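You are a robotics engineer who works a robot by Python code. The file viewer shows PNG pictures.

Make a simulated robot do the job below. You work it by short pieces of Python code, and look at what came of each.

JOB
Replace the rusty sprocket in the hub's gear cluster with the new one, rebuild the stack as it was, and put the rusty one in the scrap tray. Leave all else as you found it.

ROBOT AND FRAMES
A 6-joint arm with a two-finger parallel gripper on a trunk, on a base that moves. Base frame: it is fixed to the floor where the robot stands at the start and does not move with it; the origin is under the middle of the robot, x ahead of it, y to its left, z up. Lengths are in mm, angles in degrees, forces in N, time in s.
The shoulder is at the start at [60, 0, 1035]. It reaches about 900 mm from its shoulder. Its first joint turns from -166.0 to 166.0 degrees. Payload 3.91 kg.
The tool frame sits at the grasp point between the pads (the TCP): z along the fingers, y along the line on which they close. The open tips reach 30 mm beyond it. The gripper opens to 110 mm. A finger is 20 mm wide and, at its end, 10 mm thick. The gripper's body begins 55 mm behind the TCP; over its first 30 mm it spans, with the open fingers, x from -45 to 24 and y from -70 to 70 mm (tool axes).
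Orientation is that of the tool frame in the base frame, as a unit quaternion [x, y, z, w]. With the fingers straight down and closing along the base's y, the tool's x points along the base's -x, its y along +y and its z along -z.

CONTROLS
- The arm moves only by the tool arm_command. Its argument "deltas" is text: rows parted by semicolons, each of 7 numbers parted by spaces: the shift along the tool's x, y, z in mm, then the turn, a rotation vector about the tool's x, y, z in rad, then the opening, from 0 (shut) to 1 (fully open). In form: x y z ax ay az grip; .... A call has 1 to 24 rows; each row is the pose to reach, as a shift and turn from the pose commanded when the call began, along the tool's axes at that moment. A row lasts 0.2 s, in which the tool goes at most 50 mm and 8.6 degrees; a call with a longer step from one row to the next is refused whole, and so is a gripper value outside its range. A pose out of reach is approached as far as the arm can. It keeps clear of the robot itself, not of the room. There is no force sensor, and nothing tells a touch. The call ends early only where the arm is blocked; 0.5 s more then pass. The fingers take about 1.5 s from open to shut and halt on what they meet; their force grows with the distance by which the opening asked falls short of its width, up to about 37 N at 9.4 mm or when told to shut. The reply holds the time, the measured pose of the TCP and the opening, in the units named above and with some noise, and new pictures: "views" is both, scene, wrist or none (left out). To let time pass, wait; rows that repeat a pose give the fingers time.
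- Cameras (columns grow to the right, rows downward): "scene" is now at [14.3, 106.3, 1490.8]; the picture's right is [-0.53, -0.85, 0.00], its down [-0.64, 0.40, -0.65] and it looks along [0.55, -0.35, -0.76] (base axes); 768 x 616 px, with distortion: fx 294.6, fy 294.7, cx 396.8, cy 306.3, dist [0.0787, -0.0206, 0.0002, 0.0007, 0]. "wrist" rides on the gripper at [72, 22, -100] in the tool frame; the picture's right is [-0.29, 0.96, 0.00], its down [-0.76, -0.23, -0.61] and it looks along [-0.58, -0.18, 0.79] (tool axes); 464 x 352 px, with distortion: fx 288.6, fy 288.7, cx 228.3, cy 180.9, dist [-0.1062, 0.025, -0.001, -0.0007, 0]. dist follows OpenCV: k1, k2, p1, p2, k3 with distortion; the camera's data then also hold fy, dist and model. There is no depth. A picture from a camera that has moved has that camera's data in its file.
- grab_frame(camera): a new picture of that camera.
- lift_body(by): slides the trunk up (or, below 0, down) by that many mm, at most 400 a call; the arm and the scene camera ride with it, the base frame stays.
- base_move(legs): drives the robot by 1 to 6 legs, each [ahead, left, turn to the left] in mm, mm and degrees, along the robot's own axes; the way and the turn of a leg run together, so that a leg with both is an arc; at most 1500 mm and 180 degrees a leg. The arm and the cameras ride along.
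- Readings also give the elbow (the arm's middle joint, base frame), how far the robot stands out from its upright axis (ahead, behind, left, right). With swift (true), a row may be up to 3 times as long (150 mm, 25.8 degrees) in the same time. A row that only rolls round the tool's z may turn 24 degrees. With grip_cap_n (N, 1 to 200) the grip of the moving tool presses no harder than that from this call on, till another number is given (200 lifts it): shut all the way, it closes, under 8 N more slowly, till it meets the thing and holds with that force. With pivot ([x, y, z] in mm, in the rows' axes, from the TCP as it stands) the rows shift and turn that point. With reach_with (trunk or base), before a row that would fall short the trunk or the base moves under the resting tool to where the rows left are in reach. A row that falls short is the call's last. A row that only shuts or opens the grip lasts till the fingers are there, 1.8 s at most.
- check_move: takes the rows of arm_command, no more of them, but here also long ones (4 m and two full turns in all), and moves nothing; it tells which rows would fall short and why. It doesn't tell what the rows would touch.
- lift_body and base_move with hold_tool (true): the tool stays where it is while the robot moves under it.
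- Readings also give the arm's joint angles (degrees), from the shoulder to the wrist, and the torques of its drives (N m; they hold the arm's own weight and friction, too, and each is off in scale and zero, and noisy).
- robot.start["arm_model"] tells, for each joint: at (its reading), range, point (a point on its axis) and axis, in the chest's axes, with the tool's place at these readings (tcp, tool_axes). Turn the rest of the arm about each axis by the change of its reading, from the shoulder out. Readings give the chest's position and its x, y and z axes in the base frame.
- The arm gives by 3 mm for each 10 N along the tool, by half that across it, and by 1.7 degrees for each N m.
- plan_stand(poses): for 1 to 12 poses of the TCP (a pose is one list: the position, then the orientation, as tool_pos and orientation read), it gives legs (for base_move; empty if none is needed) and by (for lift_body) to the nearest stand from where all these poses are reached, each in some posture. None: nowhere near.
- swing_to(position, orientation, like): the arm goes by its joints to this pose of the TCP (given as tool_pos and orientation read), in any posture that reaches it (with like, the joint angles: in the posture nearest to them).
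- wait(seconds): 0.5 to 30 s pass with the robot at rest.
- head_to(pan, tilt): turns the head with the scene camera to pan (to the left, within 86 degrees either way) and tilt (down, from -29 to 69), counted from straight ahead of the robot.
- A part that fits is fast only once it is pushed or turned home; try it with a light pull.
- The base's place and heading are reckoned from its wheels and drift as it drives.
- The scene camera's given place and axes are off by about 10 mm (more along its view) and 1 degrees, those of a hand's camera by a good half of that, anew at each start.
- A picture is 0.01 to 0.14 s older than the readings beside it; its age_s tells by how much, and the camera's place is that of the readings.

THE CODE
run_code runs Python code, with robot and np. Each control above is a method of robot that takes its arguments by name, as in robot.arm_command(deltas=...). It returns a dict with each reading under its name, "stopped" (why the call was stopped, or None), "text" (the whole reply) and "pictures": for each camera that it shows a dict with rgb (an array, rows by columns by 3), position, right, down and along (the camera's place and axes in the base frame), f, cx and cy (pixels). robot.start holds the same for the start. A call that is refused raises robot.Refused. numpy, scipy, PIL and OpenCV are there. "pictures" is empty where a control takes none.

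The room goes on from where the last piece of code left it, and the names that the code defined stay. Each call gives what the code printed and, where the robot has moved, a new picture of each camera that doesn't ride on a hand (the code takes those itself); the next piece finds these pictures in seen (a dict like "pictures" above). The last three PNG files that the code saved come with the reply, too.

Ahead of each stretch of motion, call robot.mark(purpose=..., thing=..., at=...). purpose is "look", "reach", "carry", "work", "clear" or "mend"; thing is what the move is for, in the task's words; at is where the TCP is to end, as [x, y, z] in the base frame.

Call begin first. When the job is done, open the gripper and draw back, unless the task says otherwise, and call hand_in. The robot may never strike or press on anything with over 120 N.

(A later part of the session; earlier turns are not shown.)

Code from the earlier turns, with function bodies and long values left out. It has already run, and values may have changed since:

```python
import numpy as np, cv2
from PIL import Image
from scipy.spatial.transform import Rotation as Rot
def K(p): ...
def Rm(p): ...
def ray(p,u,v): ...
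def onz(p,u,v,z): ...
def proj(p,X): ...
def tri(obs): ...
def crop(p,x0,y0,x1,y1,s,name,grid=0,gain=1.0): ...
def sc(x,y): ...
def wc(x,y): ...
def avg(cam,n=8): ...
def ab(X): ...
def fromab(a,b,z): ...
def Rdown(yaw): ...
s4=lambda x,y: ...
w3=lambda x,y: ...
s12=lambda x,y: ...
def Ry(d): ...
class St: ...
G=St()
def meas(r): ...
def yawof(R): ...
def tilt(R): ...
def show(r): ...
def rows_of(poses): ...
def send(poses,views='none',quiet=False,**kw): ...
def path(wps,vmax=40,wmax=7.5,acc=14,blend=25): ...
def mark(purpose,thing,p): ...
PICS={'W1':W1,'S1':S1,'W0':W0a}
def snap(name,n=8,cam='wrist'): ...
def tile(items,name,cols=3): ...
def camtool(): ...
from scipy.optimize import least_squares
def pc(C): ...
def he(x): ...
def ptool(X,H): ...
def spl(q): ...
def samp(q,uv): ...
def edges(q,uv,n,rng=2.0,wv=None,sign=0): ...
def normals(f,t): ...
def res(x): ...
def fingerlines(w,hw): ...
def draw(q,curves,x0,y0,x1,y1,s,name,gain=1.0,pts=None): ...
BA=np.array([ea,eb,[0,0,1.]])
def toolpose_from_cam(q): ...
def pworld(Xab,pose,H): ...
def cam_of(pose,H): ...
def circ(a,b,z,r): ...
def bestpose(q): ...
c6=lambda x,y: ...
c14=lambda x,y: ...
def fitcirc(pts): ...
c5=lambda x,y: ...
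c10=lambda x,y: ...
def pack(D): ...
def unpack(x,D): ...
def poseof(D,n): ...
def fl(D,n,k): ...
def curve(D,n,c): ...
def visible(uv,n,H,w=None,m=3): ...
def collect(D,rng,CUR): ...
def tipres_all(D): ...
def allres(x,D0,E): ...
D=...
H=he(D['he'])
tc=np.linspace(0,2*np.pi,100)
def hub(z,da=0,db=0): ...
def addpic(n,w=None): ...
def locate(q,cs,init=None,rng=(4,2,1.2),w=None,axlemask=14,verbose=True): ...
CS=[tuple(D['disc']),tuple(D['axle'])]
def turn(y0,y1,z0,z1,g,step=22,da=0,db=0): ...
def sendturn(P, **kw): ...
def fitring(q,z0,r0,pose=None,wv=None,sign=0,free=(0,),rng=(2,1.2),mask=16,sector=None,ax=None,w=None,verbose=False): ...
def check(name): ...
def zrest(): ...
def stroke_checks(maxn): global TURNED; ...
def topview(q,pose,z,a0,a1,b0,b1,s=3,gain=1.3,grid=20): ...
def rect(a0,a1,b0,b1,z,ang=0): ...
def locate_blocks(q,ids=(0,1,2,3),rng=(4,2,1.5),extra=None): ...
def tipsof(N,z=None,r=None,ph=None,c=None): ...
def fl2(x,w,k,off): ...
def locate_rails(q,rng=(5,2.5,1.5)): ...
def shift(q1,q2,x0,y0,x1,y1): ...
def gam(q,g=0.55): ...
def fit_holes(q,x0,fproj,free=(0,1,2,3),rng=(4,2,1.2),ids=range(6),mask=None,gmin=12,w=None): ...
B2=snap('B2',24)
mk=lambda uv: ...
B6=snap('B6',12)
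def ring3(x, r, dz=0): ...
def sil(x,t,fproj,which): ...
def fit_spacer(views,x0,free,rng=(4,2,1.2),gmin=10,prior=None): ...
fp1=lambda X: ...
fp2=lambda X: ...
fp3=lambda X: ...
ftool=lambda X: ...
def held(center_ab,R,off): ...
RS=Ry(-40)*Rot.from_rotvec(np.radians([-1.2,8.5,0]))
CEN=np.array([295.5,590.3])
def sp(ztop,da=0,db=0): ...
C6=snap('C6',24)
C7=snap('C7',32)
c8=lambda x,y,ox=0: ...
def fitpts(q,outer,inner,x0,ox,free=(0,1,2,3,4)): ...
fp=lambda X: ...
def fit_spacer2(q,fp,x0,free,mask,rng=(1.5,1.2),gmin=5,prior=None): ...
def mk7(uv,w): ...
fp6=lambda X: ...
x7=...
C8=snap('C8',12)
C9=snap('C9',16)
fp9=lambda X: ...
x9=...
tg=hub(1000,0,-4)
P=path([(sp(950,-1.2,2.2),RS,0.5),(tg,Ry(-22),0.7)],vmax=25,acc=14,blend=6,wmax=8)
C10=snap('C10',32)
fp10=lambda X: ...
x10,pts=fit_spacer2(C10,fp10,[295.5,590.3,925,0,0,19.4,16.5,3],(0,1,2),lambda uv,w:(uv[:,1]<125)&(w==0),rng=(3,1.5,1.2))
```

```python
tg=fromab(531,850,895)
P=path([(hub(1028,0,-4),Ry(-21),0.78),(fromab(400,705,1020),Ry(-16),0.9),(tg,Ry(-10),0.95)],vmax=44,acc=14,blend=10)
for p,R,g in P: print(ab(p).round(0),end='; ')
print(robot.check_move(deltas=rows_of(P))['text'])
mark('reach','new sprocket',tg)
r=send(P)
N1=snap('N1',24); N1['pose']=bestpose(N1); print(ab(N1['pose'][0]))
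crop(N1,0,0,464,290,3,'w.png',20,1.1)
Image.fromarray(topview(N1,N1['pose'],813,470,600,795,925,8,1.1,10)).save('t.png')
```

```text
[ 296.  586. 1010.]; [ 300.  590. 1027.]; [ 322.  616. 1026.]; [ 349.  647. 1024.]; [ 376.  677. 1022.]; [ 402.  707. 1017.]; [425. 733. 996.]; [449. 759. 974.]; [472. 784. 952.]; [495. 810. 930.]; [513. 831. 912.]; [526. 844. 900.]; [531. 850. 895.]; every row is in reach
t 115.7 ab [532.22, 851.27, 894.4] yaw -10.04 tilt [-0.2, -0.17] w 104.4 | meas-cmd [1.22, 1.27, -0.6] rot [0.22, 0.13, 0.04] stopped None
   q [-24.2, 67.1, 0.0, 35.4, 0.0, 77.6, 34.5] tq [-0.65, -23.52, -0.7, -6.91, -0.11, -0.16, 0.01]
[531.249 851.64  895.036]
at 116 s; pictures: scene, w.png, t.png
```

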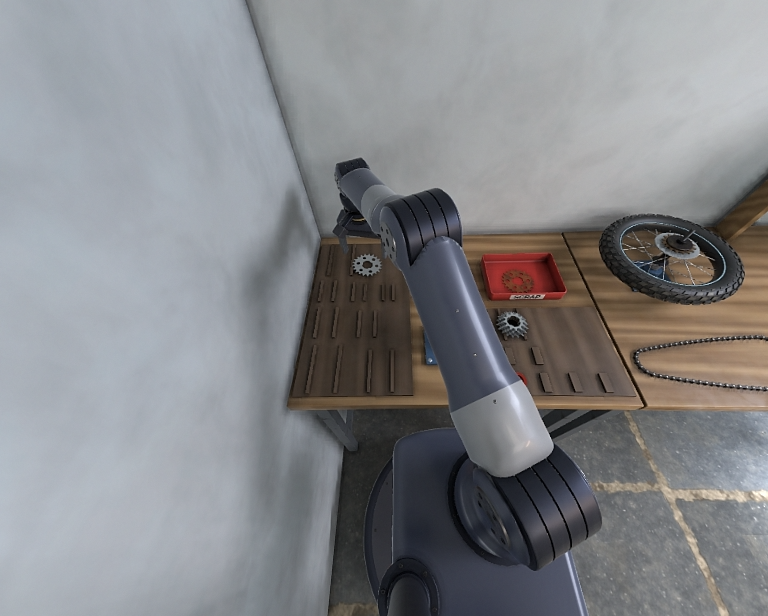

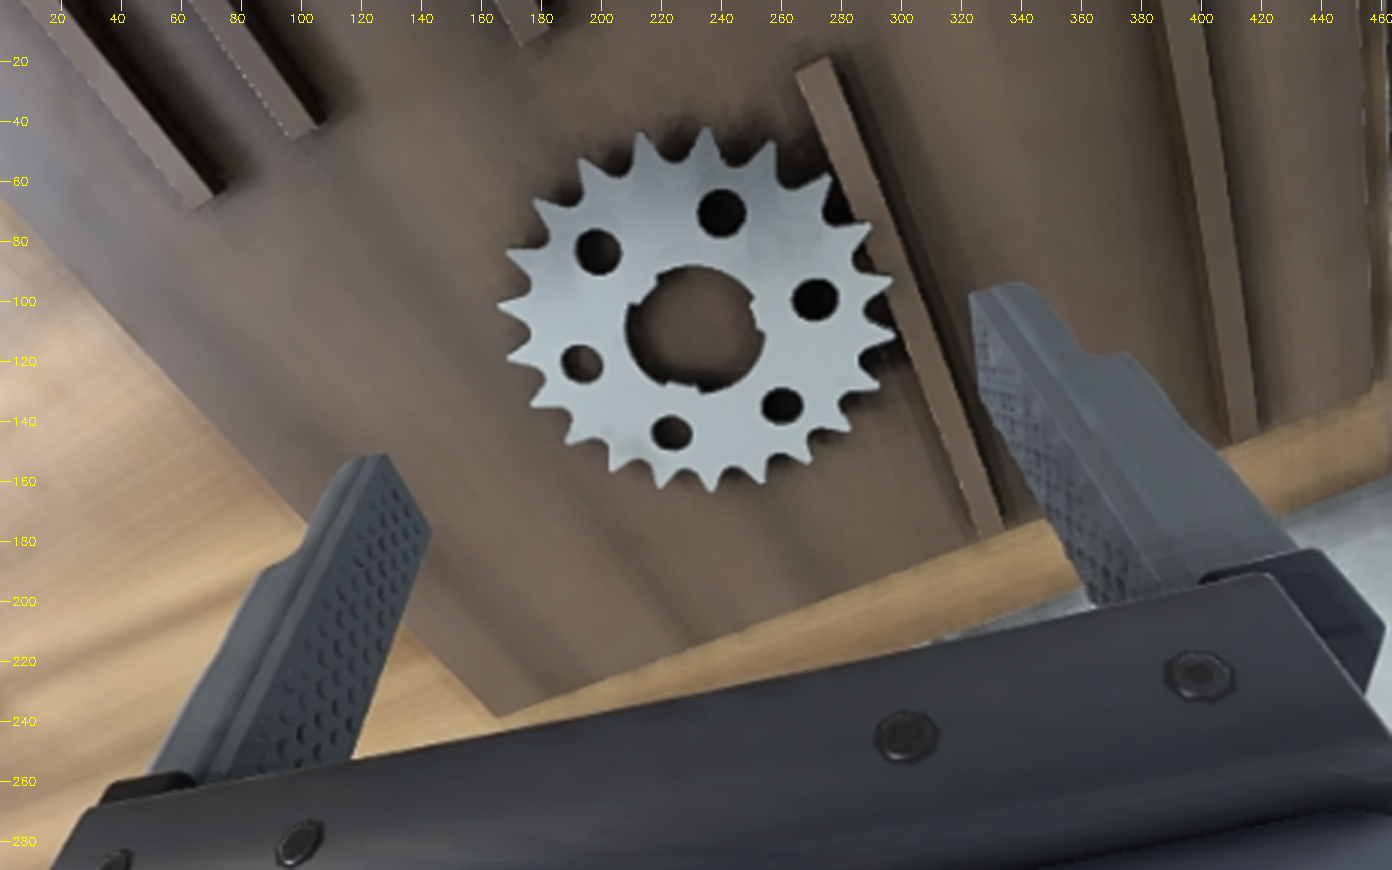

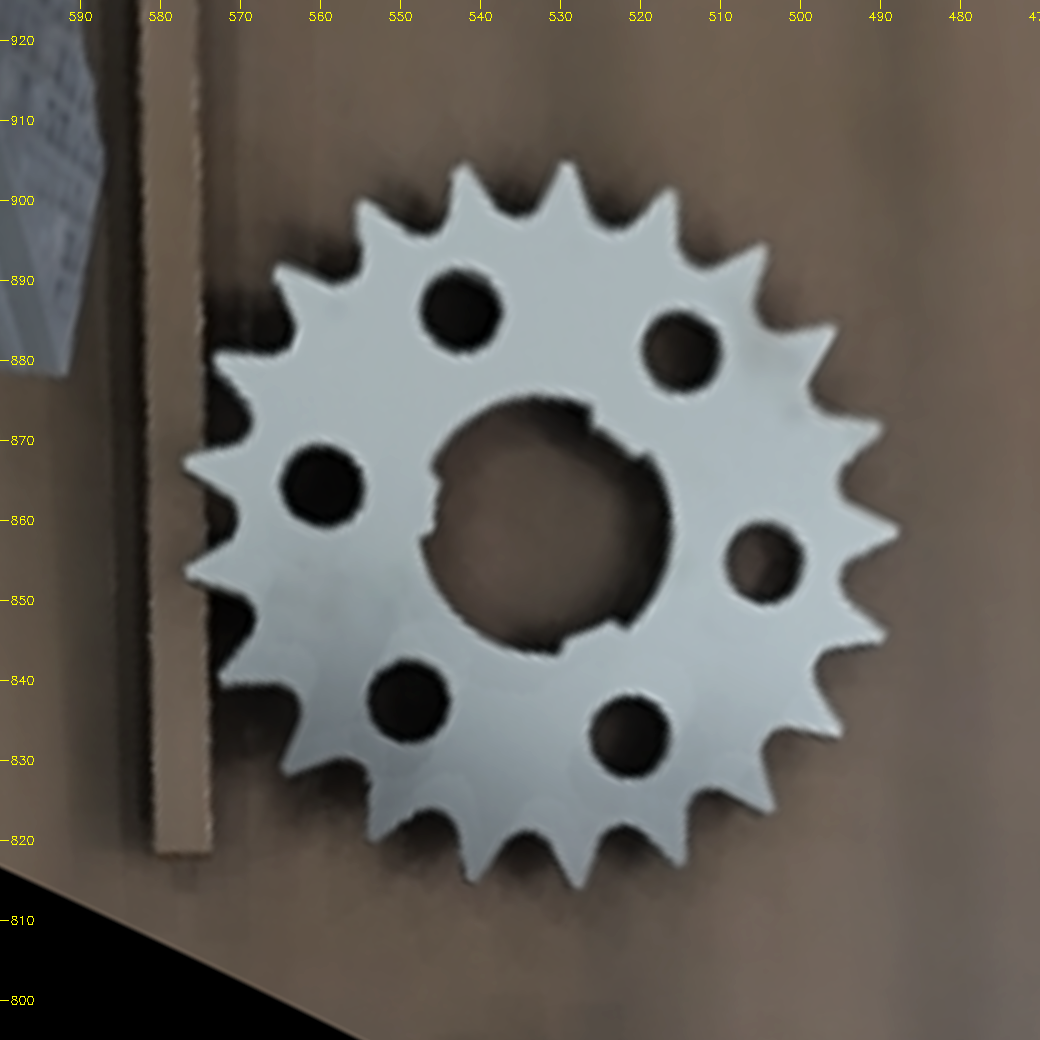

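```python
def plane(x):
    n=np.array([-np.tan(np.radians(x[3])),-np.tan(np.radians(x[4])),1]); n/=np.linalg.norm(n)
    u=np.cross([0,1,0],n); u/=np.linalg.norm(u); v=np.cross(n,u); return n,u,v
KN=np.linspace(0,1,9); PROF=np.array([46.2,45.2,43.6,42.0,40.6,39.6,39.0,38.7,38.6])
def spro(x,prof=None):
    """x: centre (3), slopes (2), phase -> list of curves (t in 0..2pi)"""
    prof=PROF if prof is None else prof
    n,u,v=plane(x); ph=np.radians(x[5])
    P=lambda X,Y:x[:3]+X[:,None]*u+Y[:,None]*v
    def outline(t):
        s=np.abs((t*21/(2*np.pi)+.5)%1-.5)*2; r=np.interp(s,KN,prof); return P(r*np.cos(t+ph),r*np.sin(t+ph))
    def hole(k): return lambda t:P(28.86*np.cos(ph+k*np.pi/3)+5.3*np.cos(t),28.86*np.sin(ph+k*np.pi/3)+5.3*np.sin(t))
    return [outline]+[hole(k) for k in range(6)]
TO=(np.arange(21)[:,None]+np.array([-.42,-.3,-.19,-.1,.1,.19,.3,.42])[None]).ravel()*2*np.pi/21; THO=np.linspace(0,2*np.pi,24,endpoint=False)
def fit_spro(q,fp,campos,x0,free=range(6),rng=(3,2,1.2),fitprof=False,mask=None,gmin=12,wv=None):
    global PROF
    x=np.array(x0,float); free=list(free); prof=PROF.copy()
    for rg in rng:
        E=[]; n=plane(x)[0]
        for k,c in enumerate(spro(x,prof)):
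            t=TO if k==0 else THO; fn=lambda t:fp(c(t)); uv=fn(t); nn=normals(fn,t)
            tg_=c(t+1e-3)-c(t-1e-3); out=np.cross(tg_,n)*(1 if k==0 else -1); out/=np.linalg.norm(out,axis=1)[:,None]
            view=campos-c(t); facing=(out*view).sum(1)/np.abs(view@n)   # >0: the wall is seen
            e,g=edges(q,uv,nn,rg,wv); ok=(g>gmin)&visible(uv,None,H,q['width'],m=2)&(facing<0.1)
            if mask is not None: ok&=mask(uv)
            E.append((k,t[ok],e[ok],nn[ok]))
        def rs(y):
            xx=x.copy(); xx[free]=y[:len(free)]; pr=y[len(free):] if fitprof else prof; cs=spro(xx,pr)
            o=[((fp(cs[k](t))-e)*nn).sum(1)/.3 for k,t,e,nn in E if len(t)]
            return np.concatenate(o+([np.diff(pr,2)/1.0,(pr-PROF)/2] if fitprof else []))
        f=least_squares(rs,np.r_[x[free],prof] if fitprof else x[free],loss='soft_l1'); x[free]=f.x[:len(free)]
        if fitprof: prof=f.x[len(free):]
    if fitprof: PROF=prof; print('profile',prof.round(2))
    print('sprocket',x.round(2),'sd',np.sqrt(np.diag(np.linalg.pinv(f.jac.T@f.jac)))[:len(free)].round(2),'rms',round(f.fun.std()*.3,2),[len(e[1]) for e in E]); return x
CAMT=H[0]*[1,1,-1]
xr6=fit_spro(B6,ftool,CAMT,[0,0,-26.3,0,0,-90],fitprof=True,wv=(-.2,1,-.3),gmin=6)
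fpn=lambda X:pworld(X,N1['pose'],H)
xn=fit_spro(N1,fpn,ab(cam_of(N1['pose'],H)['position']),[532,859.7,811.5,3,0,9.7])
tf=np.linspace(0,2*np.pi,700)
draw(N1,[fpn(c(tf)) for c in spro(xn)],160,35,310,170,8,'t.png',1.2)
print('mat corner',ab(onz(cam_of(N1['pose'],H),*w3(1372,392),808)),'wall foot',ab(onz(cam_of(N1['pose'],H),*w3(1300,508),802)))
```

```text
profile [46.98 45.61 44.06 42.34 40.84 39.8  39.31 39.02 38.71]
sprocket [ -0.22  -0.13 -26.29   0.18   0.71 -89.99] sd [0.08 0.03 0.15 0.09 0.09 0.04] rms 0.15 [107, 12, 13, 13, 13, 12, 12]
sprocket [531.19 860.46 810.37   4.89  -0.24   7.78] sd [0.04 0.07 0.16 0.14 0.14 0.05] rms 0.12 [111, 13, 13, 13, 13, 13, 13]
mat corner [684.36  952.492 808.   ] wall foot [667.142 990.624 802.   ]
at 116 s; pictures: t.png
```

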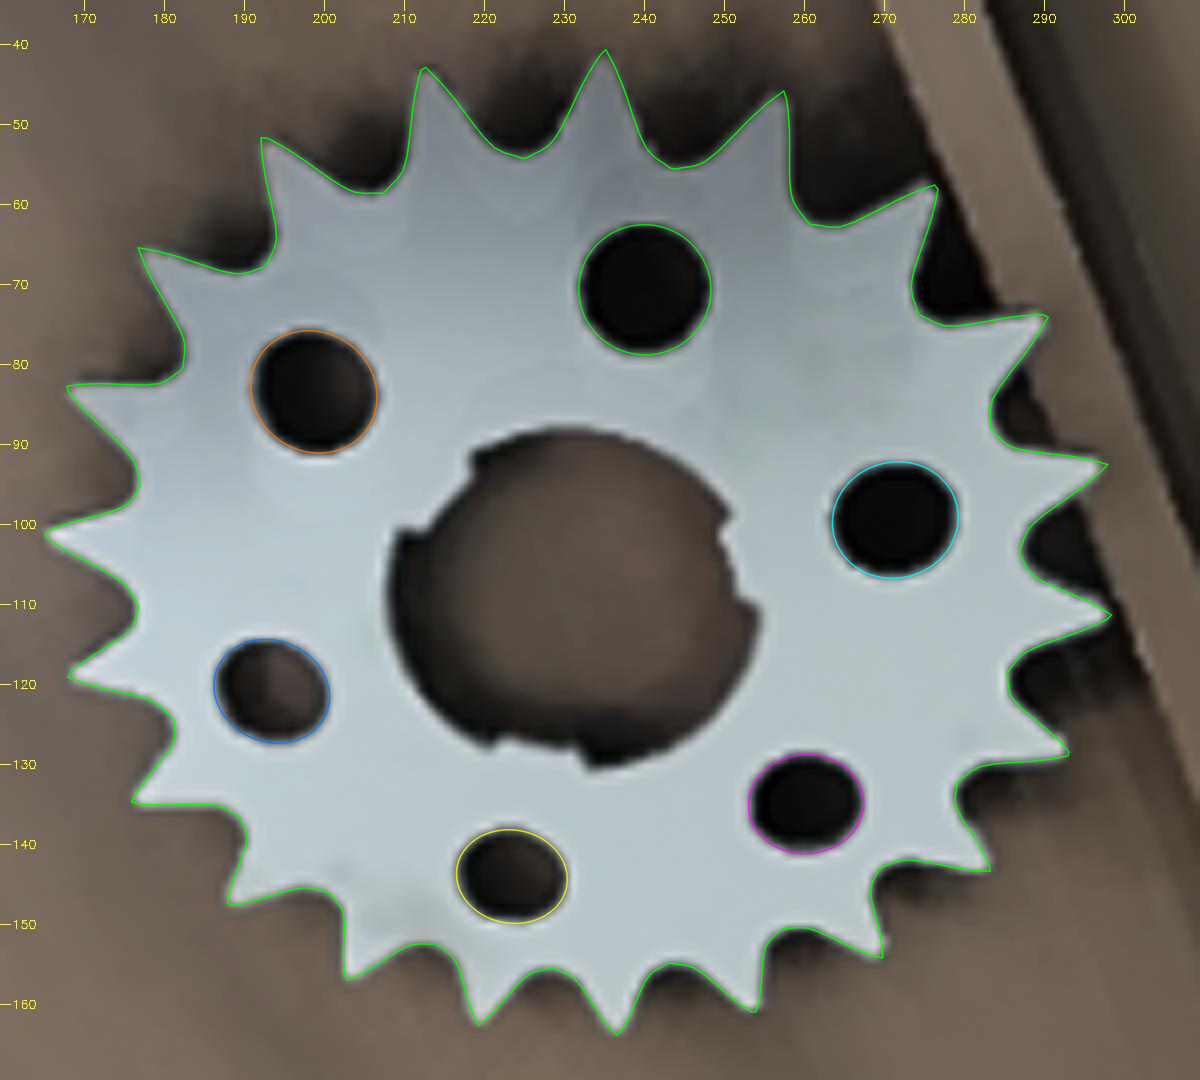

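```python
nb=plane(xn)[0]@BA
def lean(nb):
    ax=np.cross([0,0,1],nb); return Rot.from_rotvec(ax/np.linalg.norm(ax)*np.arcsin(np.linalg.norm(ax)))
RN=lean(nb)*Ry(86.5)
cn=xn[:3]@BA-(N1['pose'][0]-N1['cmd'][0])
tg=cn+nb*(26.3+16)
P=path([(tg,RN,0.93)],vmax=30,wmax=8.2,acc=20)
print(len(P),ab(tg),robot.check_move(deltas=rows_of(P))['text'])
mark('reach','new sprocket',cn+nb*26.3)
r=send(P)
N2=snap('N2',24)
xn2=fit_spro(N2,ftool,CAMT,[0,0,-42.3,0,0,-90],rng=(5,3,2,1.2))
draw(N2,[ftool(c(tf)) for c in spro(xn2)],100,20,360,220,5,'t.png',1.2)
```

```text
13 [527.334 858.994 852.477] every row is in reach
t 118.8 ab [526.7, 859.13, 853.0] yaw 86.48 tilt [4.99, -0.15] w 102.6 | meas-cmd [-0.64, 0.14, 0.52] rot [0.08, -0.11, -0.0] stopped None
   q [-22.1, 70.0, 0.0, 37.3, 5.0, 70.9, -65.7] tq [-1.17, -23.22, -0.66, -6.69, -0.14, -0.11, 0.02]
sprocket [ -1.    -0.81 -43.1    0.47   0.17 -89.96] sd [0.09 0.04 0.13 0.12 0.12 0.04] rms 0.13 [112, 0, 0, 0, 0, 0, 0]
at 119 s; pictures: scene, t.png
```

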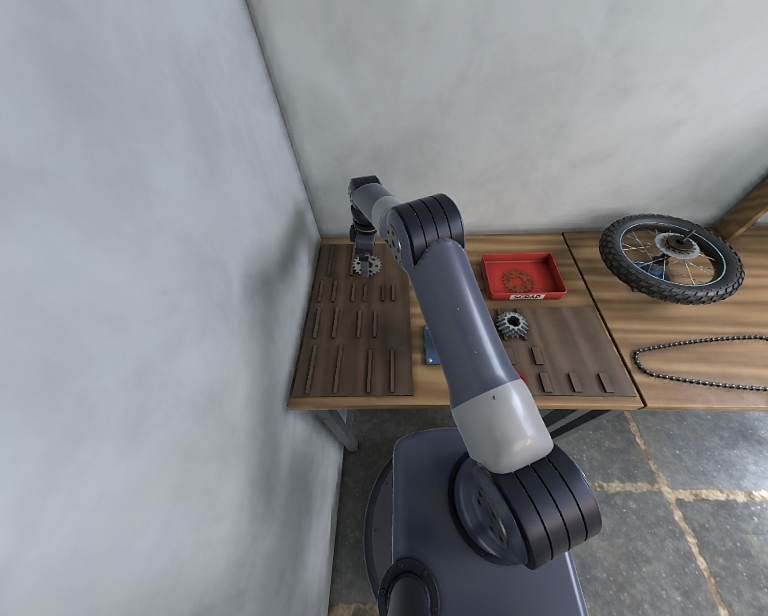

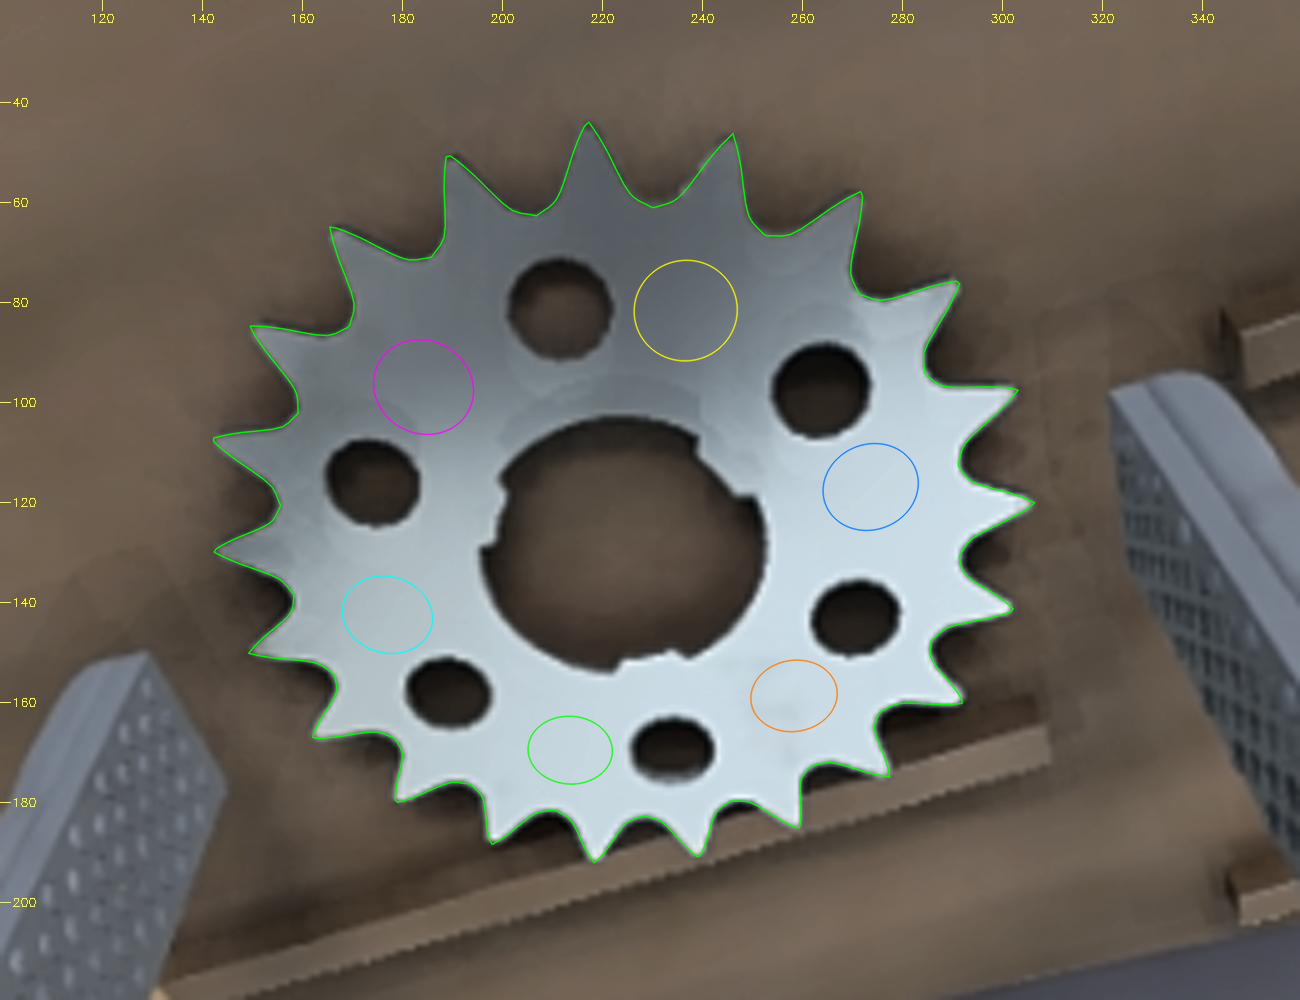

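```python
tg=G.p+RN.apply([-1.0,-0.65,16.8])
r=send(path([(tg,RN,0.915)],vmax=8,acc=5))
N3=snap('N3',16)
xn3=fit_spro(N3,ftool,CAMT,[0,0,-26.3,0,0,-55.7],rng=(4,2,1.2))
ok=abs(xn3[2]+26.3)<0.9 and abs(xn3[1])<1.2 and abs(xn3[0])<1.5
if ok:
    r=send([(G.p,G.R,0.0)])
    N4=snap('N4',16); xn4=fit_spro(N4,ftool,CAMT,xn3,rng=(4,2,1.2))
    draw(N4,[ftool(c(tf)) for c in spro(xn4)],100,20,360,230,5,'t.png',1.2)
print(ok)
```

```text
t 119.8 ab [530.56, 860.35, 837.4] yaw 86.36 tilt [4.92, -0.29] w 101.0 | meas-cmd [0.84, 0.72, 1.58] rot [-0.05, -0.03, 0.12] stopped None
   q [-22.3, 71.8, 0.0, 36.6, 4.9, 70.1, -65.5] tq [-1.57, -22.9, -0.74, -6.35, 0.11, -0.44, -0.07]
sprocket [  0.22  -0.29 -26.5    0.34   0.03 -55.75] sd [0.05 0.02 0.08 0.09 0.09 0.04] rms 0.14 [111, 12, 13, 13, 13, 13, 13]
t 121.1 ab [530.45, 860.88, 837.2] yaw 86.36 tilt [4.89, -0.18] w 89.6 | meas-cmd [0.73, 1.25, 1.38] rot [0.06, -0.0, 0.11] stopped None
   q [-22.3, 71.8, 0.0, 36.6, 4.8, 69.9, -65.4] tq [-0.57, -24.17, -0.55, -6.23, 0.05, -0.22, -0.07]
sprocket [  0.36  -0.13 -26.3    0.32   0.24 -55.75] sd [0.05 0.02 0.09 0.09 0.09 0.04] rms 0.16 [106, 12, 13, 13, 13, 13, 13]
True
at 121 s; pictures: scene, t.png
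```

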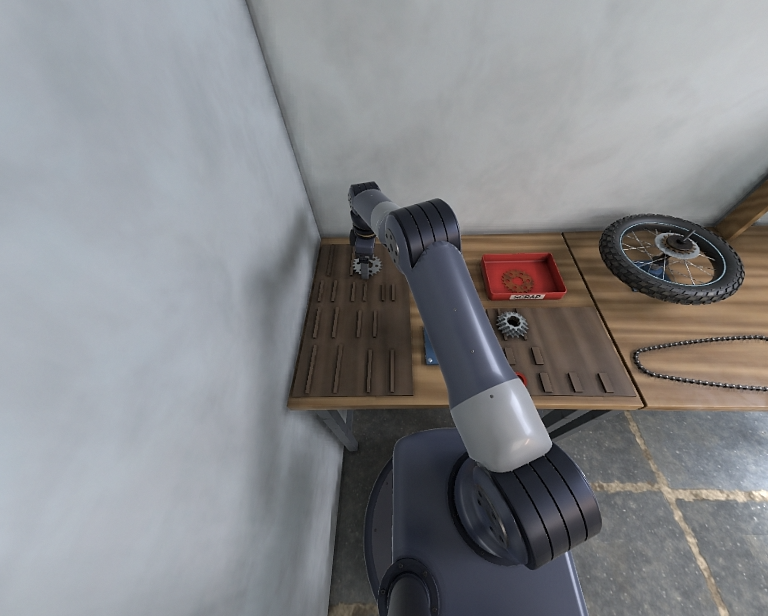

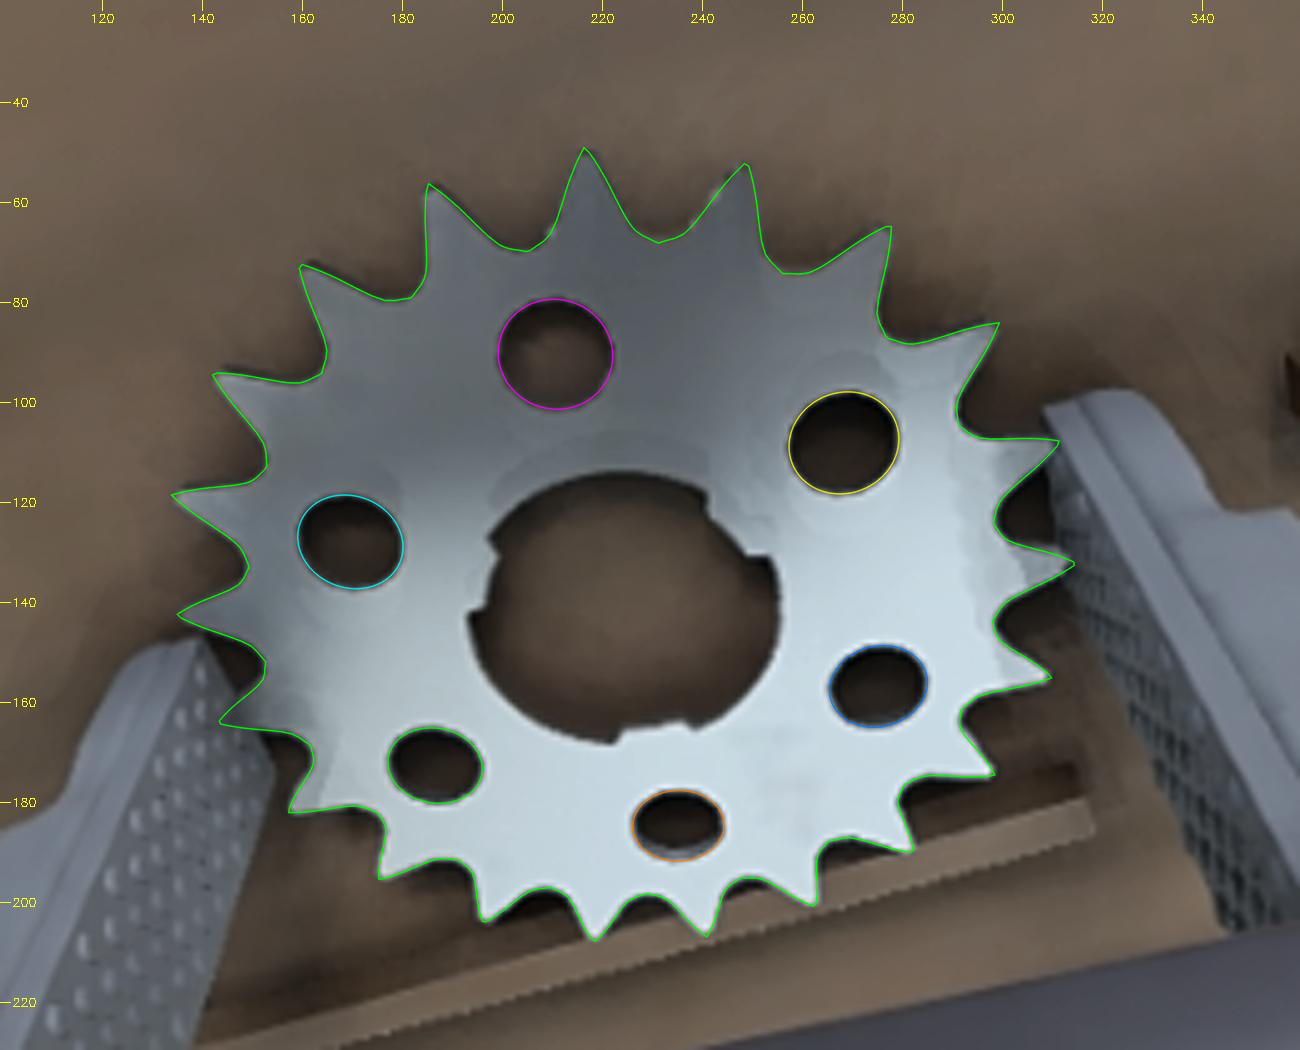

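```python
YN=35.05; RH=Ry(YN); OFFN=np.array([0.3,-0.13,26.3])
def sn(ztop,da=0,db=0): return held((CEN[0]+da,CEN[1]+db,ztop),RH,OFFN)
P=path([(G.p+[0,0,60],RN,0.0,30),(fromab(400,710,1022),Ry(52),0.0),(sn(1006),RH,0.0),(sn(962,0,0.5),RH,0.0,18)],vmax=42,acc=12,blend=14)
for p,R,g in P: print(ab(p+R.apply(OFFN)).round(0),end='; ')
print(robot.check_move(deltas=rows_of(P))['text'])
mark('carry','new sprocket',sn(926))
r=send(P)
N5=snap('N5',24); xn5=fit_spro(N5,ftool,CAMT,xn4,rng=(1.5,1.2))
crop(N5,100,20,360,230,5,'t.png',10,1.2)
```

```text
[532. 860. 819.]; [532. 860. 839.]; [530. 858. 866.]; [515. 841. 885.]; [493. 816. 907.]; [471. 791. 928.]; [449. 766. 949.]; [426. 740. 970.]; [404. 715. 991.]; [379. 686. 998.]; [ 353.  656. 1000.]; [ 327.  627. 1003.]; [ 307.  603. 1005.]; [ 297.  592. 1001.]; [295. 591. 986.]; [295. 591. 970.]; [296. 591. 962.]; every row is in reach
t 125.5 ab [296.36, 591.77, 988.6] yaw 35.14 tilt [-0.24, 0.25] w 89.6 | meas-cmd [0.58, 0.8, 0.3] rot [0.34, -0.06, -0.09] stopped None
   q [-5.4, 13.8, 0.0, 107.7, -0.1, 58.4, -29.4] tq [-1.13, -8.8, -0.33, -5.92, -0.11, -0.2, -0.02]
sprocket [  0.41  -0.14 -26.34   0.3    0.4  -55.8 ] sd [0.06 0.03 0.11 0.1  0.11 0.04] rms 0.25 [97, 5, 12, 13, 13, 12, 12]
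at 126 s; pictures: scene, t.png
```

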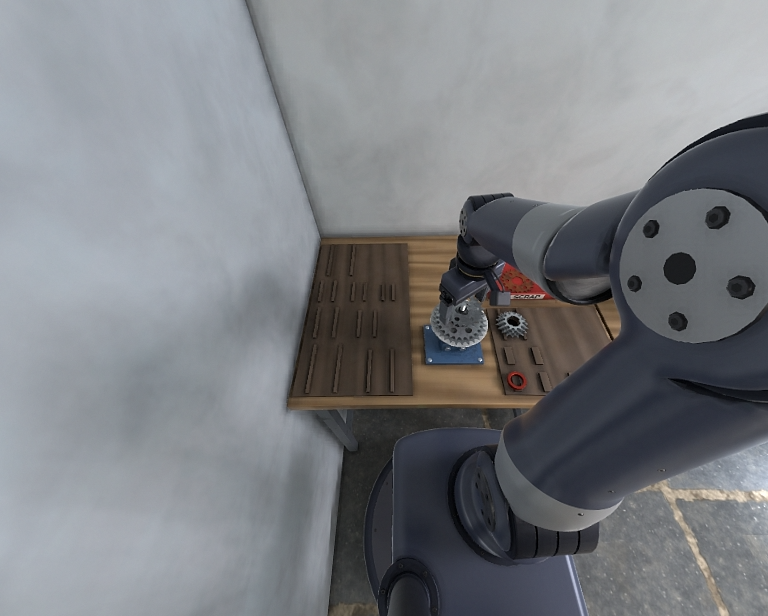

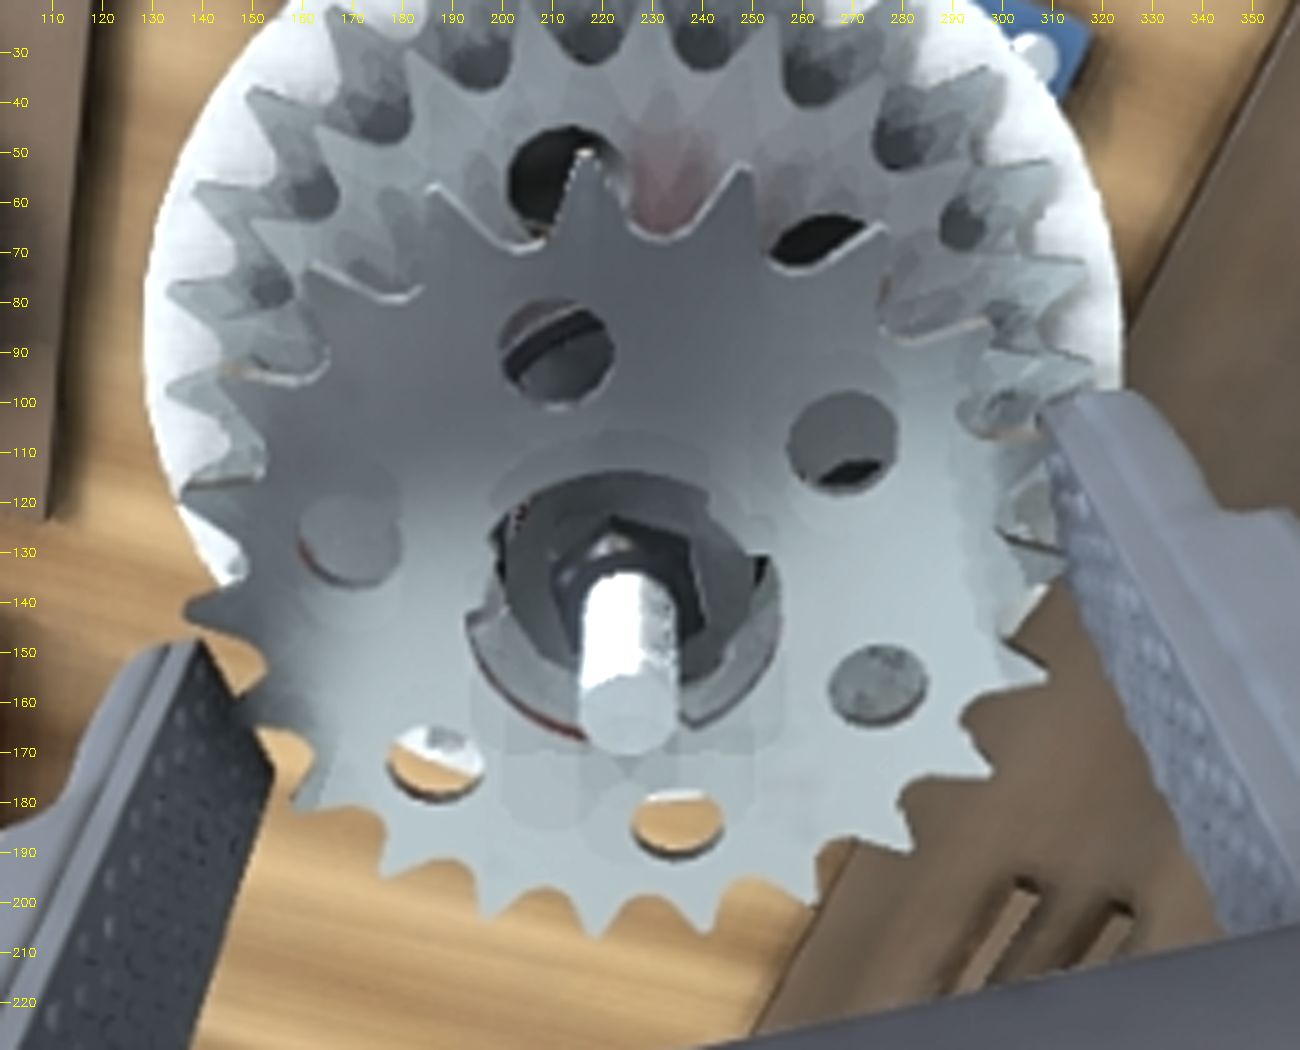

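```python
def locate2(q,heldR,heldz,rng=(3,2,1.2),zprior=1.1,useaxle=True,draw_=None):
    p,R=bestpose(q); x=ab(q['cmd'][0])+[0,0,zprior]-ab(p); x0=x.copy(); w=q['width']
    hull=cv2.convexHull(ftool(circ(0,0,heldz,heldR+2.5)(tc)).astype(np.float32))
    for rg in rng:
        E=[]
        for z,rr in CS[:1+useaxle]:
            t=np.linspace(0,2*np.pi,240 if rr>6 else 32,endpoint=False)
            fn=lambda t:pworld(circ(*D['ax'],z,rr)(t),(p+x@BA,R),H); uv=fn(t); nn=normals(fn,t)
            e,g=edges(q,uv,nn,rg); ok=(g>8)&visible(uv,None,H,w)
            if rr>6: ok&=np.array([cv2.pointPolygonTest(hull,(float(u),float(v)),False)<0 for u,v in uv])
            E.append((z,rr,t[ok],e[ok],nn[ok]))
        f=least_squares(lambda x:np.concatenate([((pworld(circ(*D['ax'],z,rr)(t),(p+x@BA,R),H)-e)*nn).sum(1)/0.4 for z,rr,t,e,nn in E if len(t)]+[[(x[2]-x0[2])/1.0]]),x,loss='soft_l1'); x=f.x
    pos=ab(p)+x; q['loc']=(p+x@BA,R)
    print('tool',pos.round(2),'pic-cmd',(pos-ab(q['cmd'][0])).round(2),'yaw',round(yawof(R),2),'sd',np.sqrt(np.diag(np.linalg.pinv(f.jac.T@f.jac))).round(2),'rms',(f.fun.std()*.4).round(2),[len(e[2]) for e in E]); return pos
locate2(N5,46,-26.3); print('sprocket centre',ab(N5['loc'][0]+N5['loc'][1].apply(OFFN)))
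draw(gam(N5,.7),[pworld(circ(*D['ax'],z,r_)(tc),N5['loc'],H) for z,r_ in CS+[(955.5,13.8)]]+[ftool(circ(0.35,-.13,-26.3,16.4)(tc))],185,105,265,180,13,'t.png',1.0)
```

```text
tool [295.34 591.23 989.95] pic-cmd [-0.44  0.26  1.65] yaw 35.1 sd [0.03 0.04 0.1 ] rms 0.32 [89, 27]
sprocket centre [295.016 591.158 963.647]
at 126 s; pictures: t.png
```

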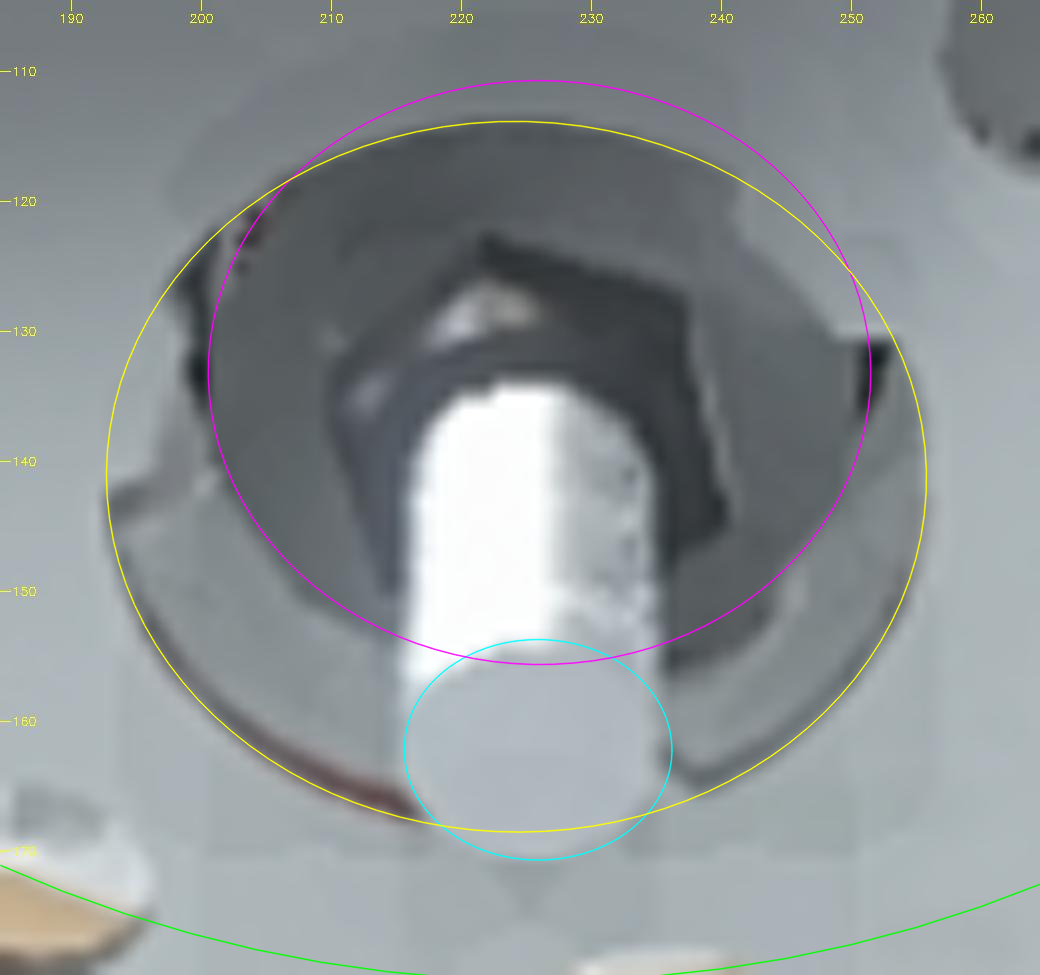

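```python
da,db=0.65,-0.2
r=send([(sn(z,da,db),RH,0.0) for z in (960,958,957.4)])
N6=snap('N6',16); locate2(N6,46,-26.3); c=ab(N6['loc'][0]+N6['loc'][1].apply(OFFN)); print('sprocket centre',c)
err=np.array([295.6,590.3])-c[:2]; print(err)
if np.hypot(*err)<0.45:
    r=send([(sn(z,da+err[0]*.5,db+err[1]*.5),RH,0.0) for z in (956.2,954.5,952.5,950.5,949.5)])
    N7=snap('N7',16); locate2(N7,46,-26.3); c=ab(N7['loc'][0]+N7['loc'][1].apply(OFFN)); print('sprocket centre',c)
    fit_spro(N7,ftool,CAMT,xn4,rng=(2,1.2))
crop(gam(list(PICS.values())[-1],.7),180,100,270,190,11,'t.png',10)
```

```text
t 126.3 ab [296.64, 591.36, 984.1] yaw 35.14 tilt [-0.24, 0.25] w 89.6 | meas-cmd [0.21, 1.09, 0.4] rot [0.34, -0.06, -0.09] stopped None
   q [-5.6, 14.3, 0.0, 108.1, -0.1, 57.5, -29.2] tq [-0.83, -9.49, -0.61, -6.05, -0.13, -0.15, 0.03]
tool [296.7  590.93 985.03] pic-cmd [0.27 0.66 1.33] yaw 35.09 sd [0.03 0.04 0.1 ] rms 0.29 [90, 29]
sprocket centre [296.338 590.858 958.734]
[-0.738 -0.558]
at 126 s; pictures: scene, t.png
```

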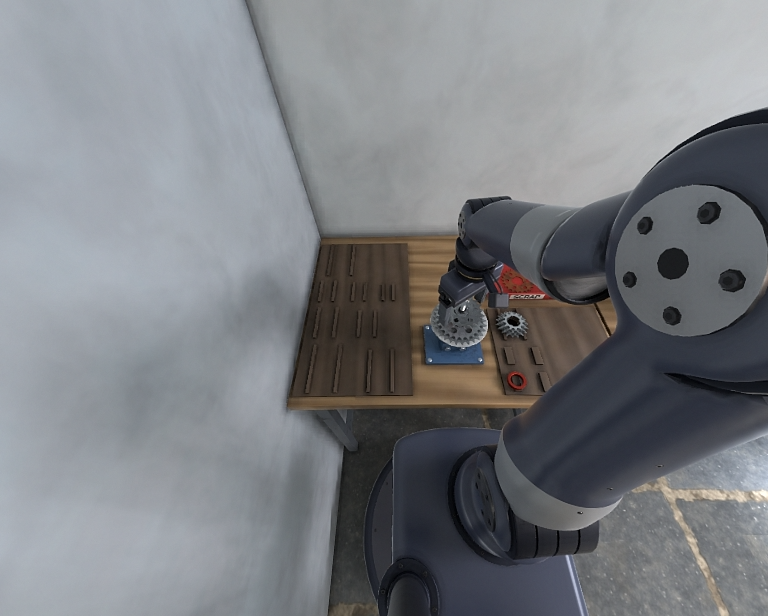

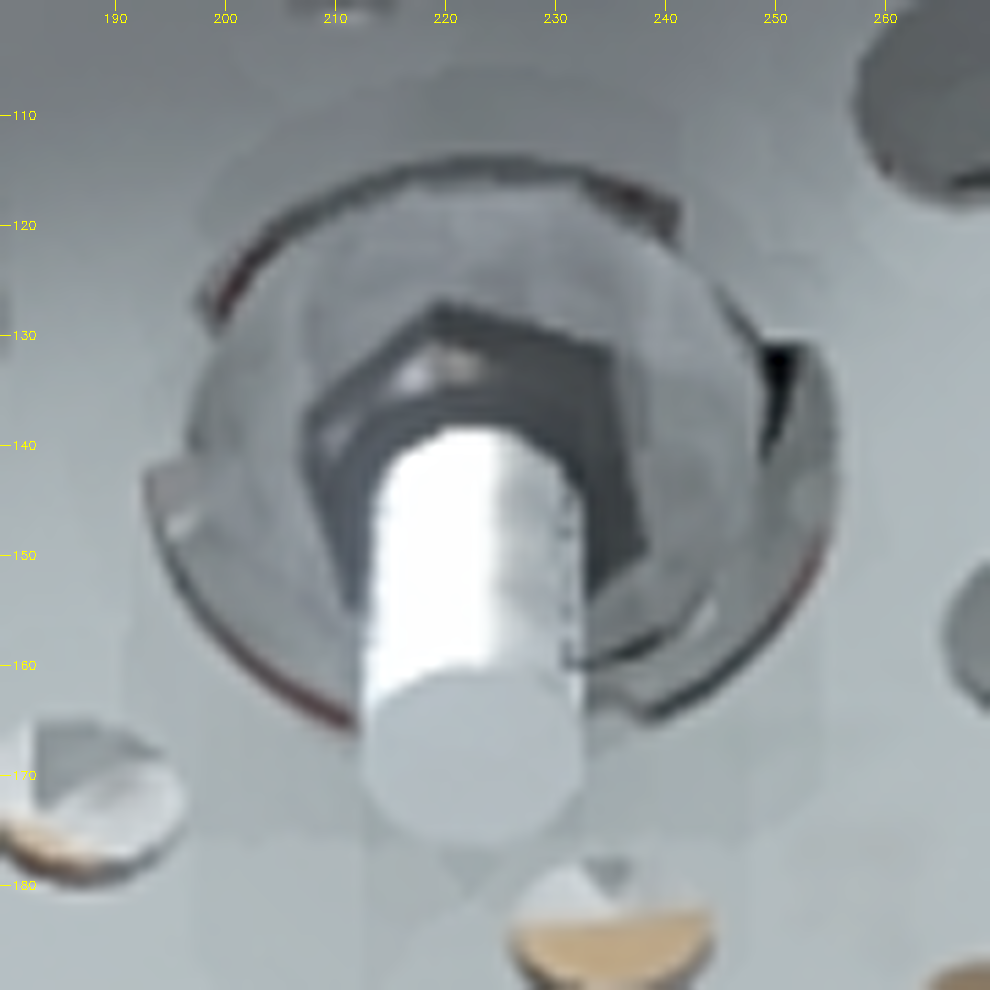

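```python
da,db=0.15,-0.7
r=send([(sn(z,da,db),RH,0.0) for z in (957.0,956.4,955.4,954,952,950.3,949.5)])
N7=snap('N7',16); locate2(N7,46,-26.3); c=ab(N7['loc'][0]+N7['loc'][1].apply(OFFN)); print('sprocket centre',c)
xn7=fit_spro(N7,ftool,CAMT,xn4,rng=(2,1.2))
crop(gam(N7,.7),180,100,270,190,11,'t.png',10)
```

```text
t 128.0 ab [296.55, 590.22, 977.2] yaw 35.14 tilt [-0.16, 0.33] w 89.6 | meas-cmd [0.62, 0.45, 1.4] rot [0.32, -0.18, -0.09] stopped None
   q [-5.5, 14.9, 0.0, 109.0, 0.0, 55.8, -29.2] tq [-0.97, -8.59, -0.74, -5.33, -0.29, 0.29, 0.02]
tool [296.41 589.72 976.88] pic-cmd [ 0.48 -0.05  1.08] yaw 35.12 sd [0.03 0.03 0.09] rms 0.31 [98, 28]
sprocket centre [296.078 589.695 950.581]
sprocket [  0.42  -0.13 -26.34   0.28   0.25 -55.76] sd [0.06 0.03 0.1  0.11 0.1  0.04] rms 0.24 [100, 13, 13, 13, 13, 8, 13]
at 128 s; pictures: scene, t.png
```

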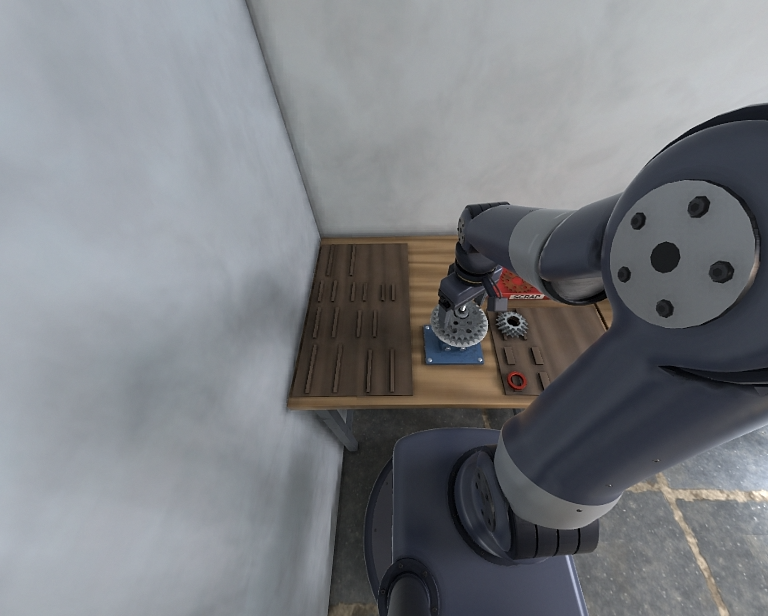

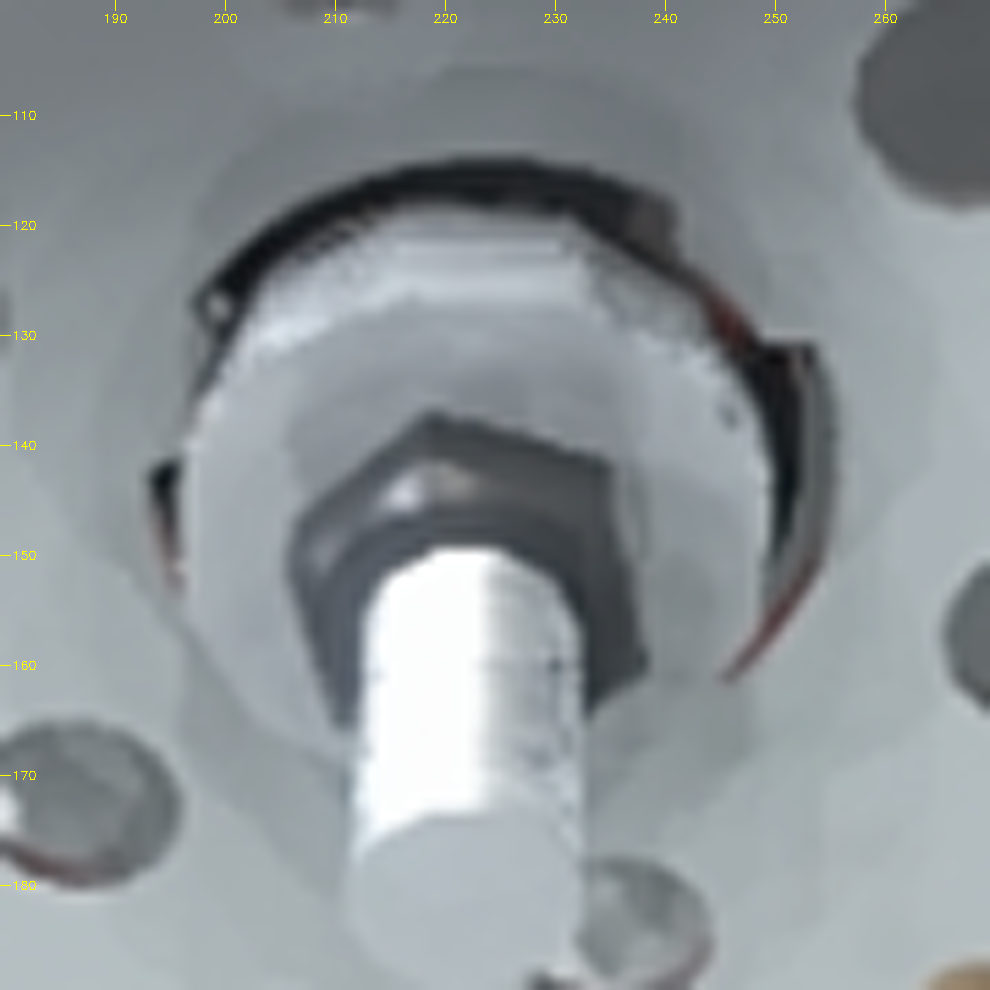

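```python
da,db=-0.25,-0.2
r=send([(sn(z,da,db),RH,0.0) for z in (949,948,946.5,945,943,941)])
N8=snap('N8',16); locate2(N8,46,-26.3); c=ab(N8['loc'][0]+N8['loc'][1].apply(OFFN)); print('sprocket centre',c)
xn8=fit_spro(N8,ftool,CAMT,xn4,rng=(2,1.2))
crop(gam(N8,.7),180,100,270,190,9,'t.png',10)
```

```text
t 129.6 ab [295.09, 592.26, 967.6] yaw 35.02 tilt [-0.16, 0.16] w 89.6 | meas-cmd [-0.44, 1.98, 0.3] rot [0.23, -0.04, 0.03] stopped None
   q [-5.2, 16.1, 0.0, 109.4, 0.0, 54.3, -29.6] tq [-0.29, -9.27, -0.68, -5.27, -0.46, -0.15, -0.05]
tool [295.18 590.88 968.33] pic-cmd [-0.35  0.61  1.03] yaw 35.09 sd [0.03 0.03 0.08] rms 0.33 [101, 19]
sprocket centre [294.926 590.779 942.026]
sprocket [  0.39  -0.14 -26.37   0.19   0.31 -55.76] sd [0.06 0.03 0.1  0.11 0.11 0.04] rms 0.27 [90, 12, 12, 12, 13, 10, 13]
at 130 s; pictures: scene, t.png
```

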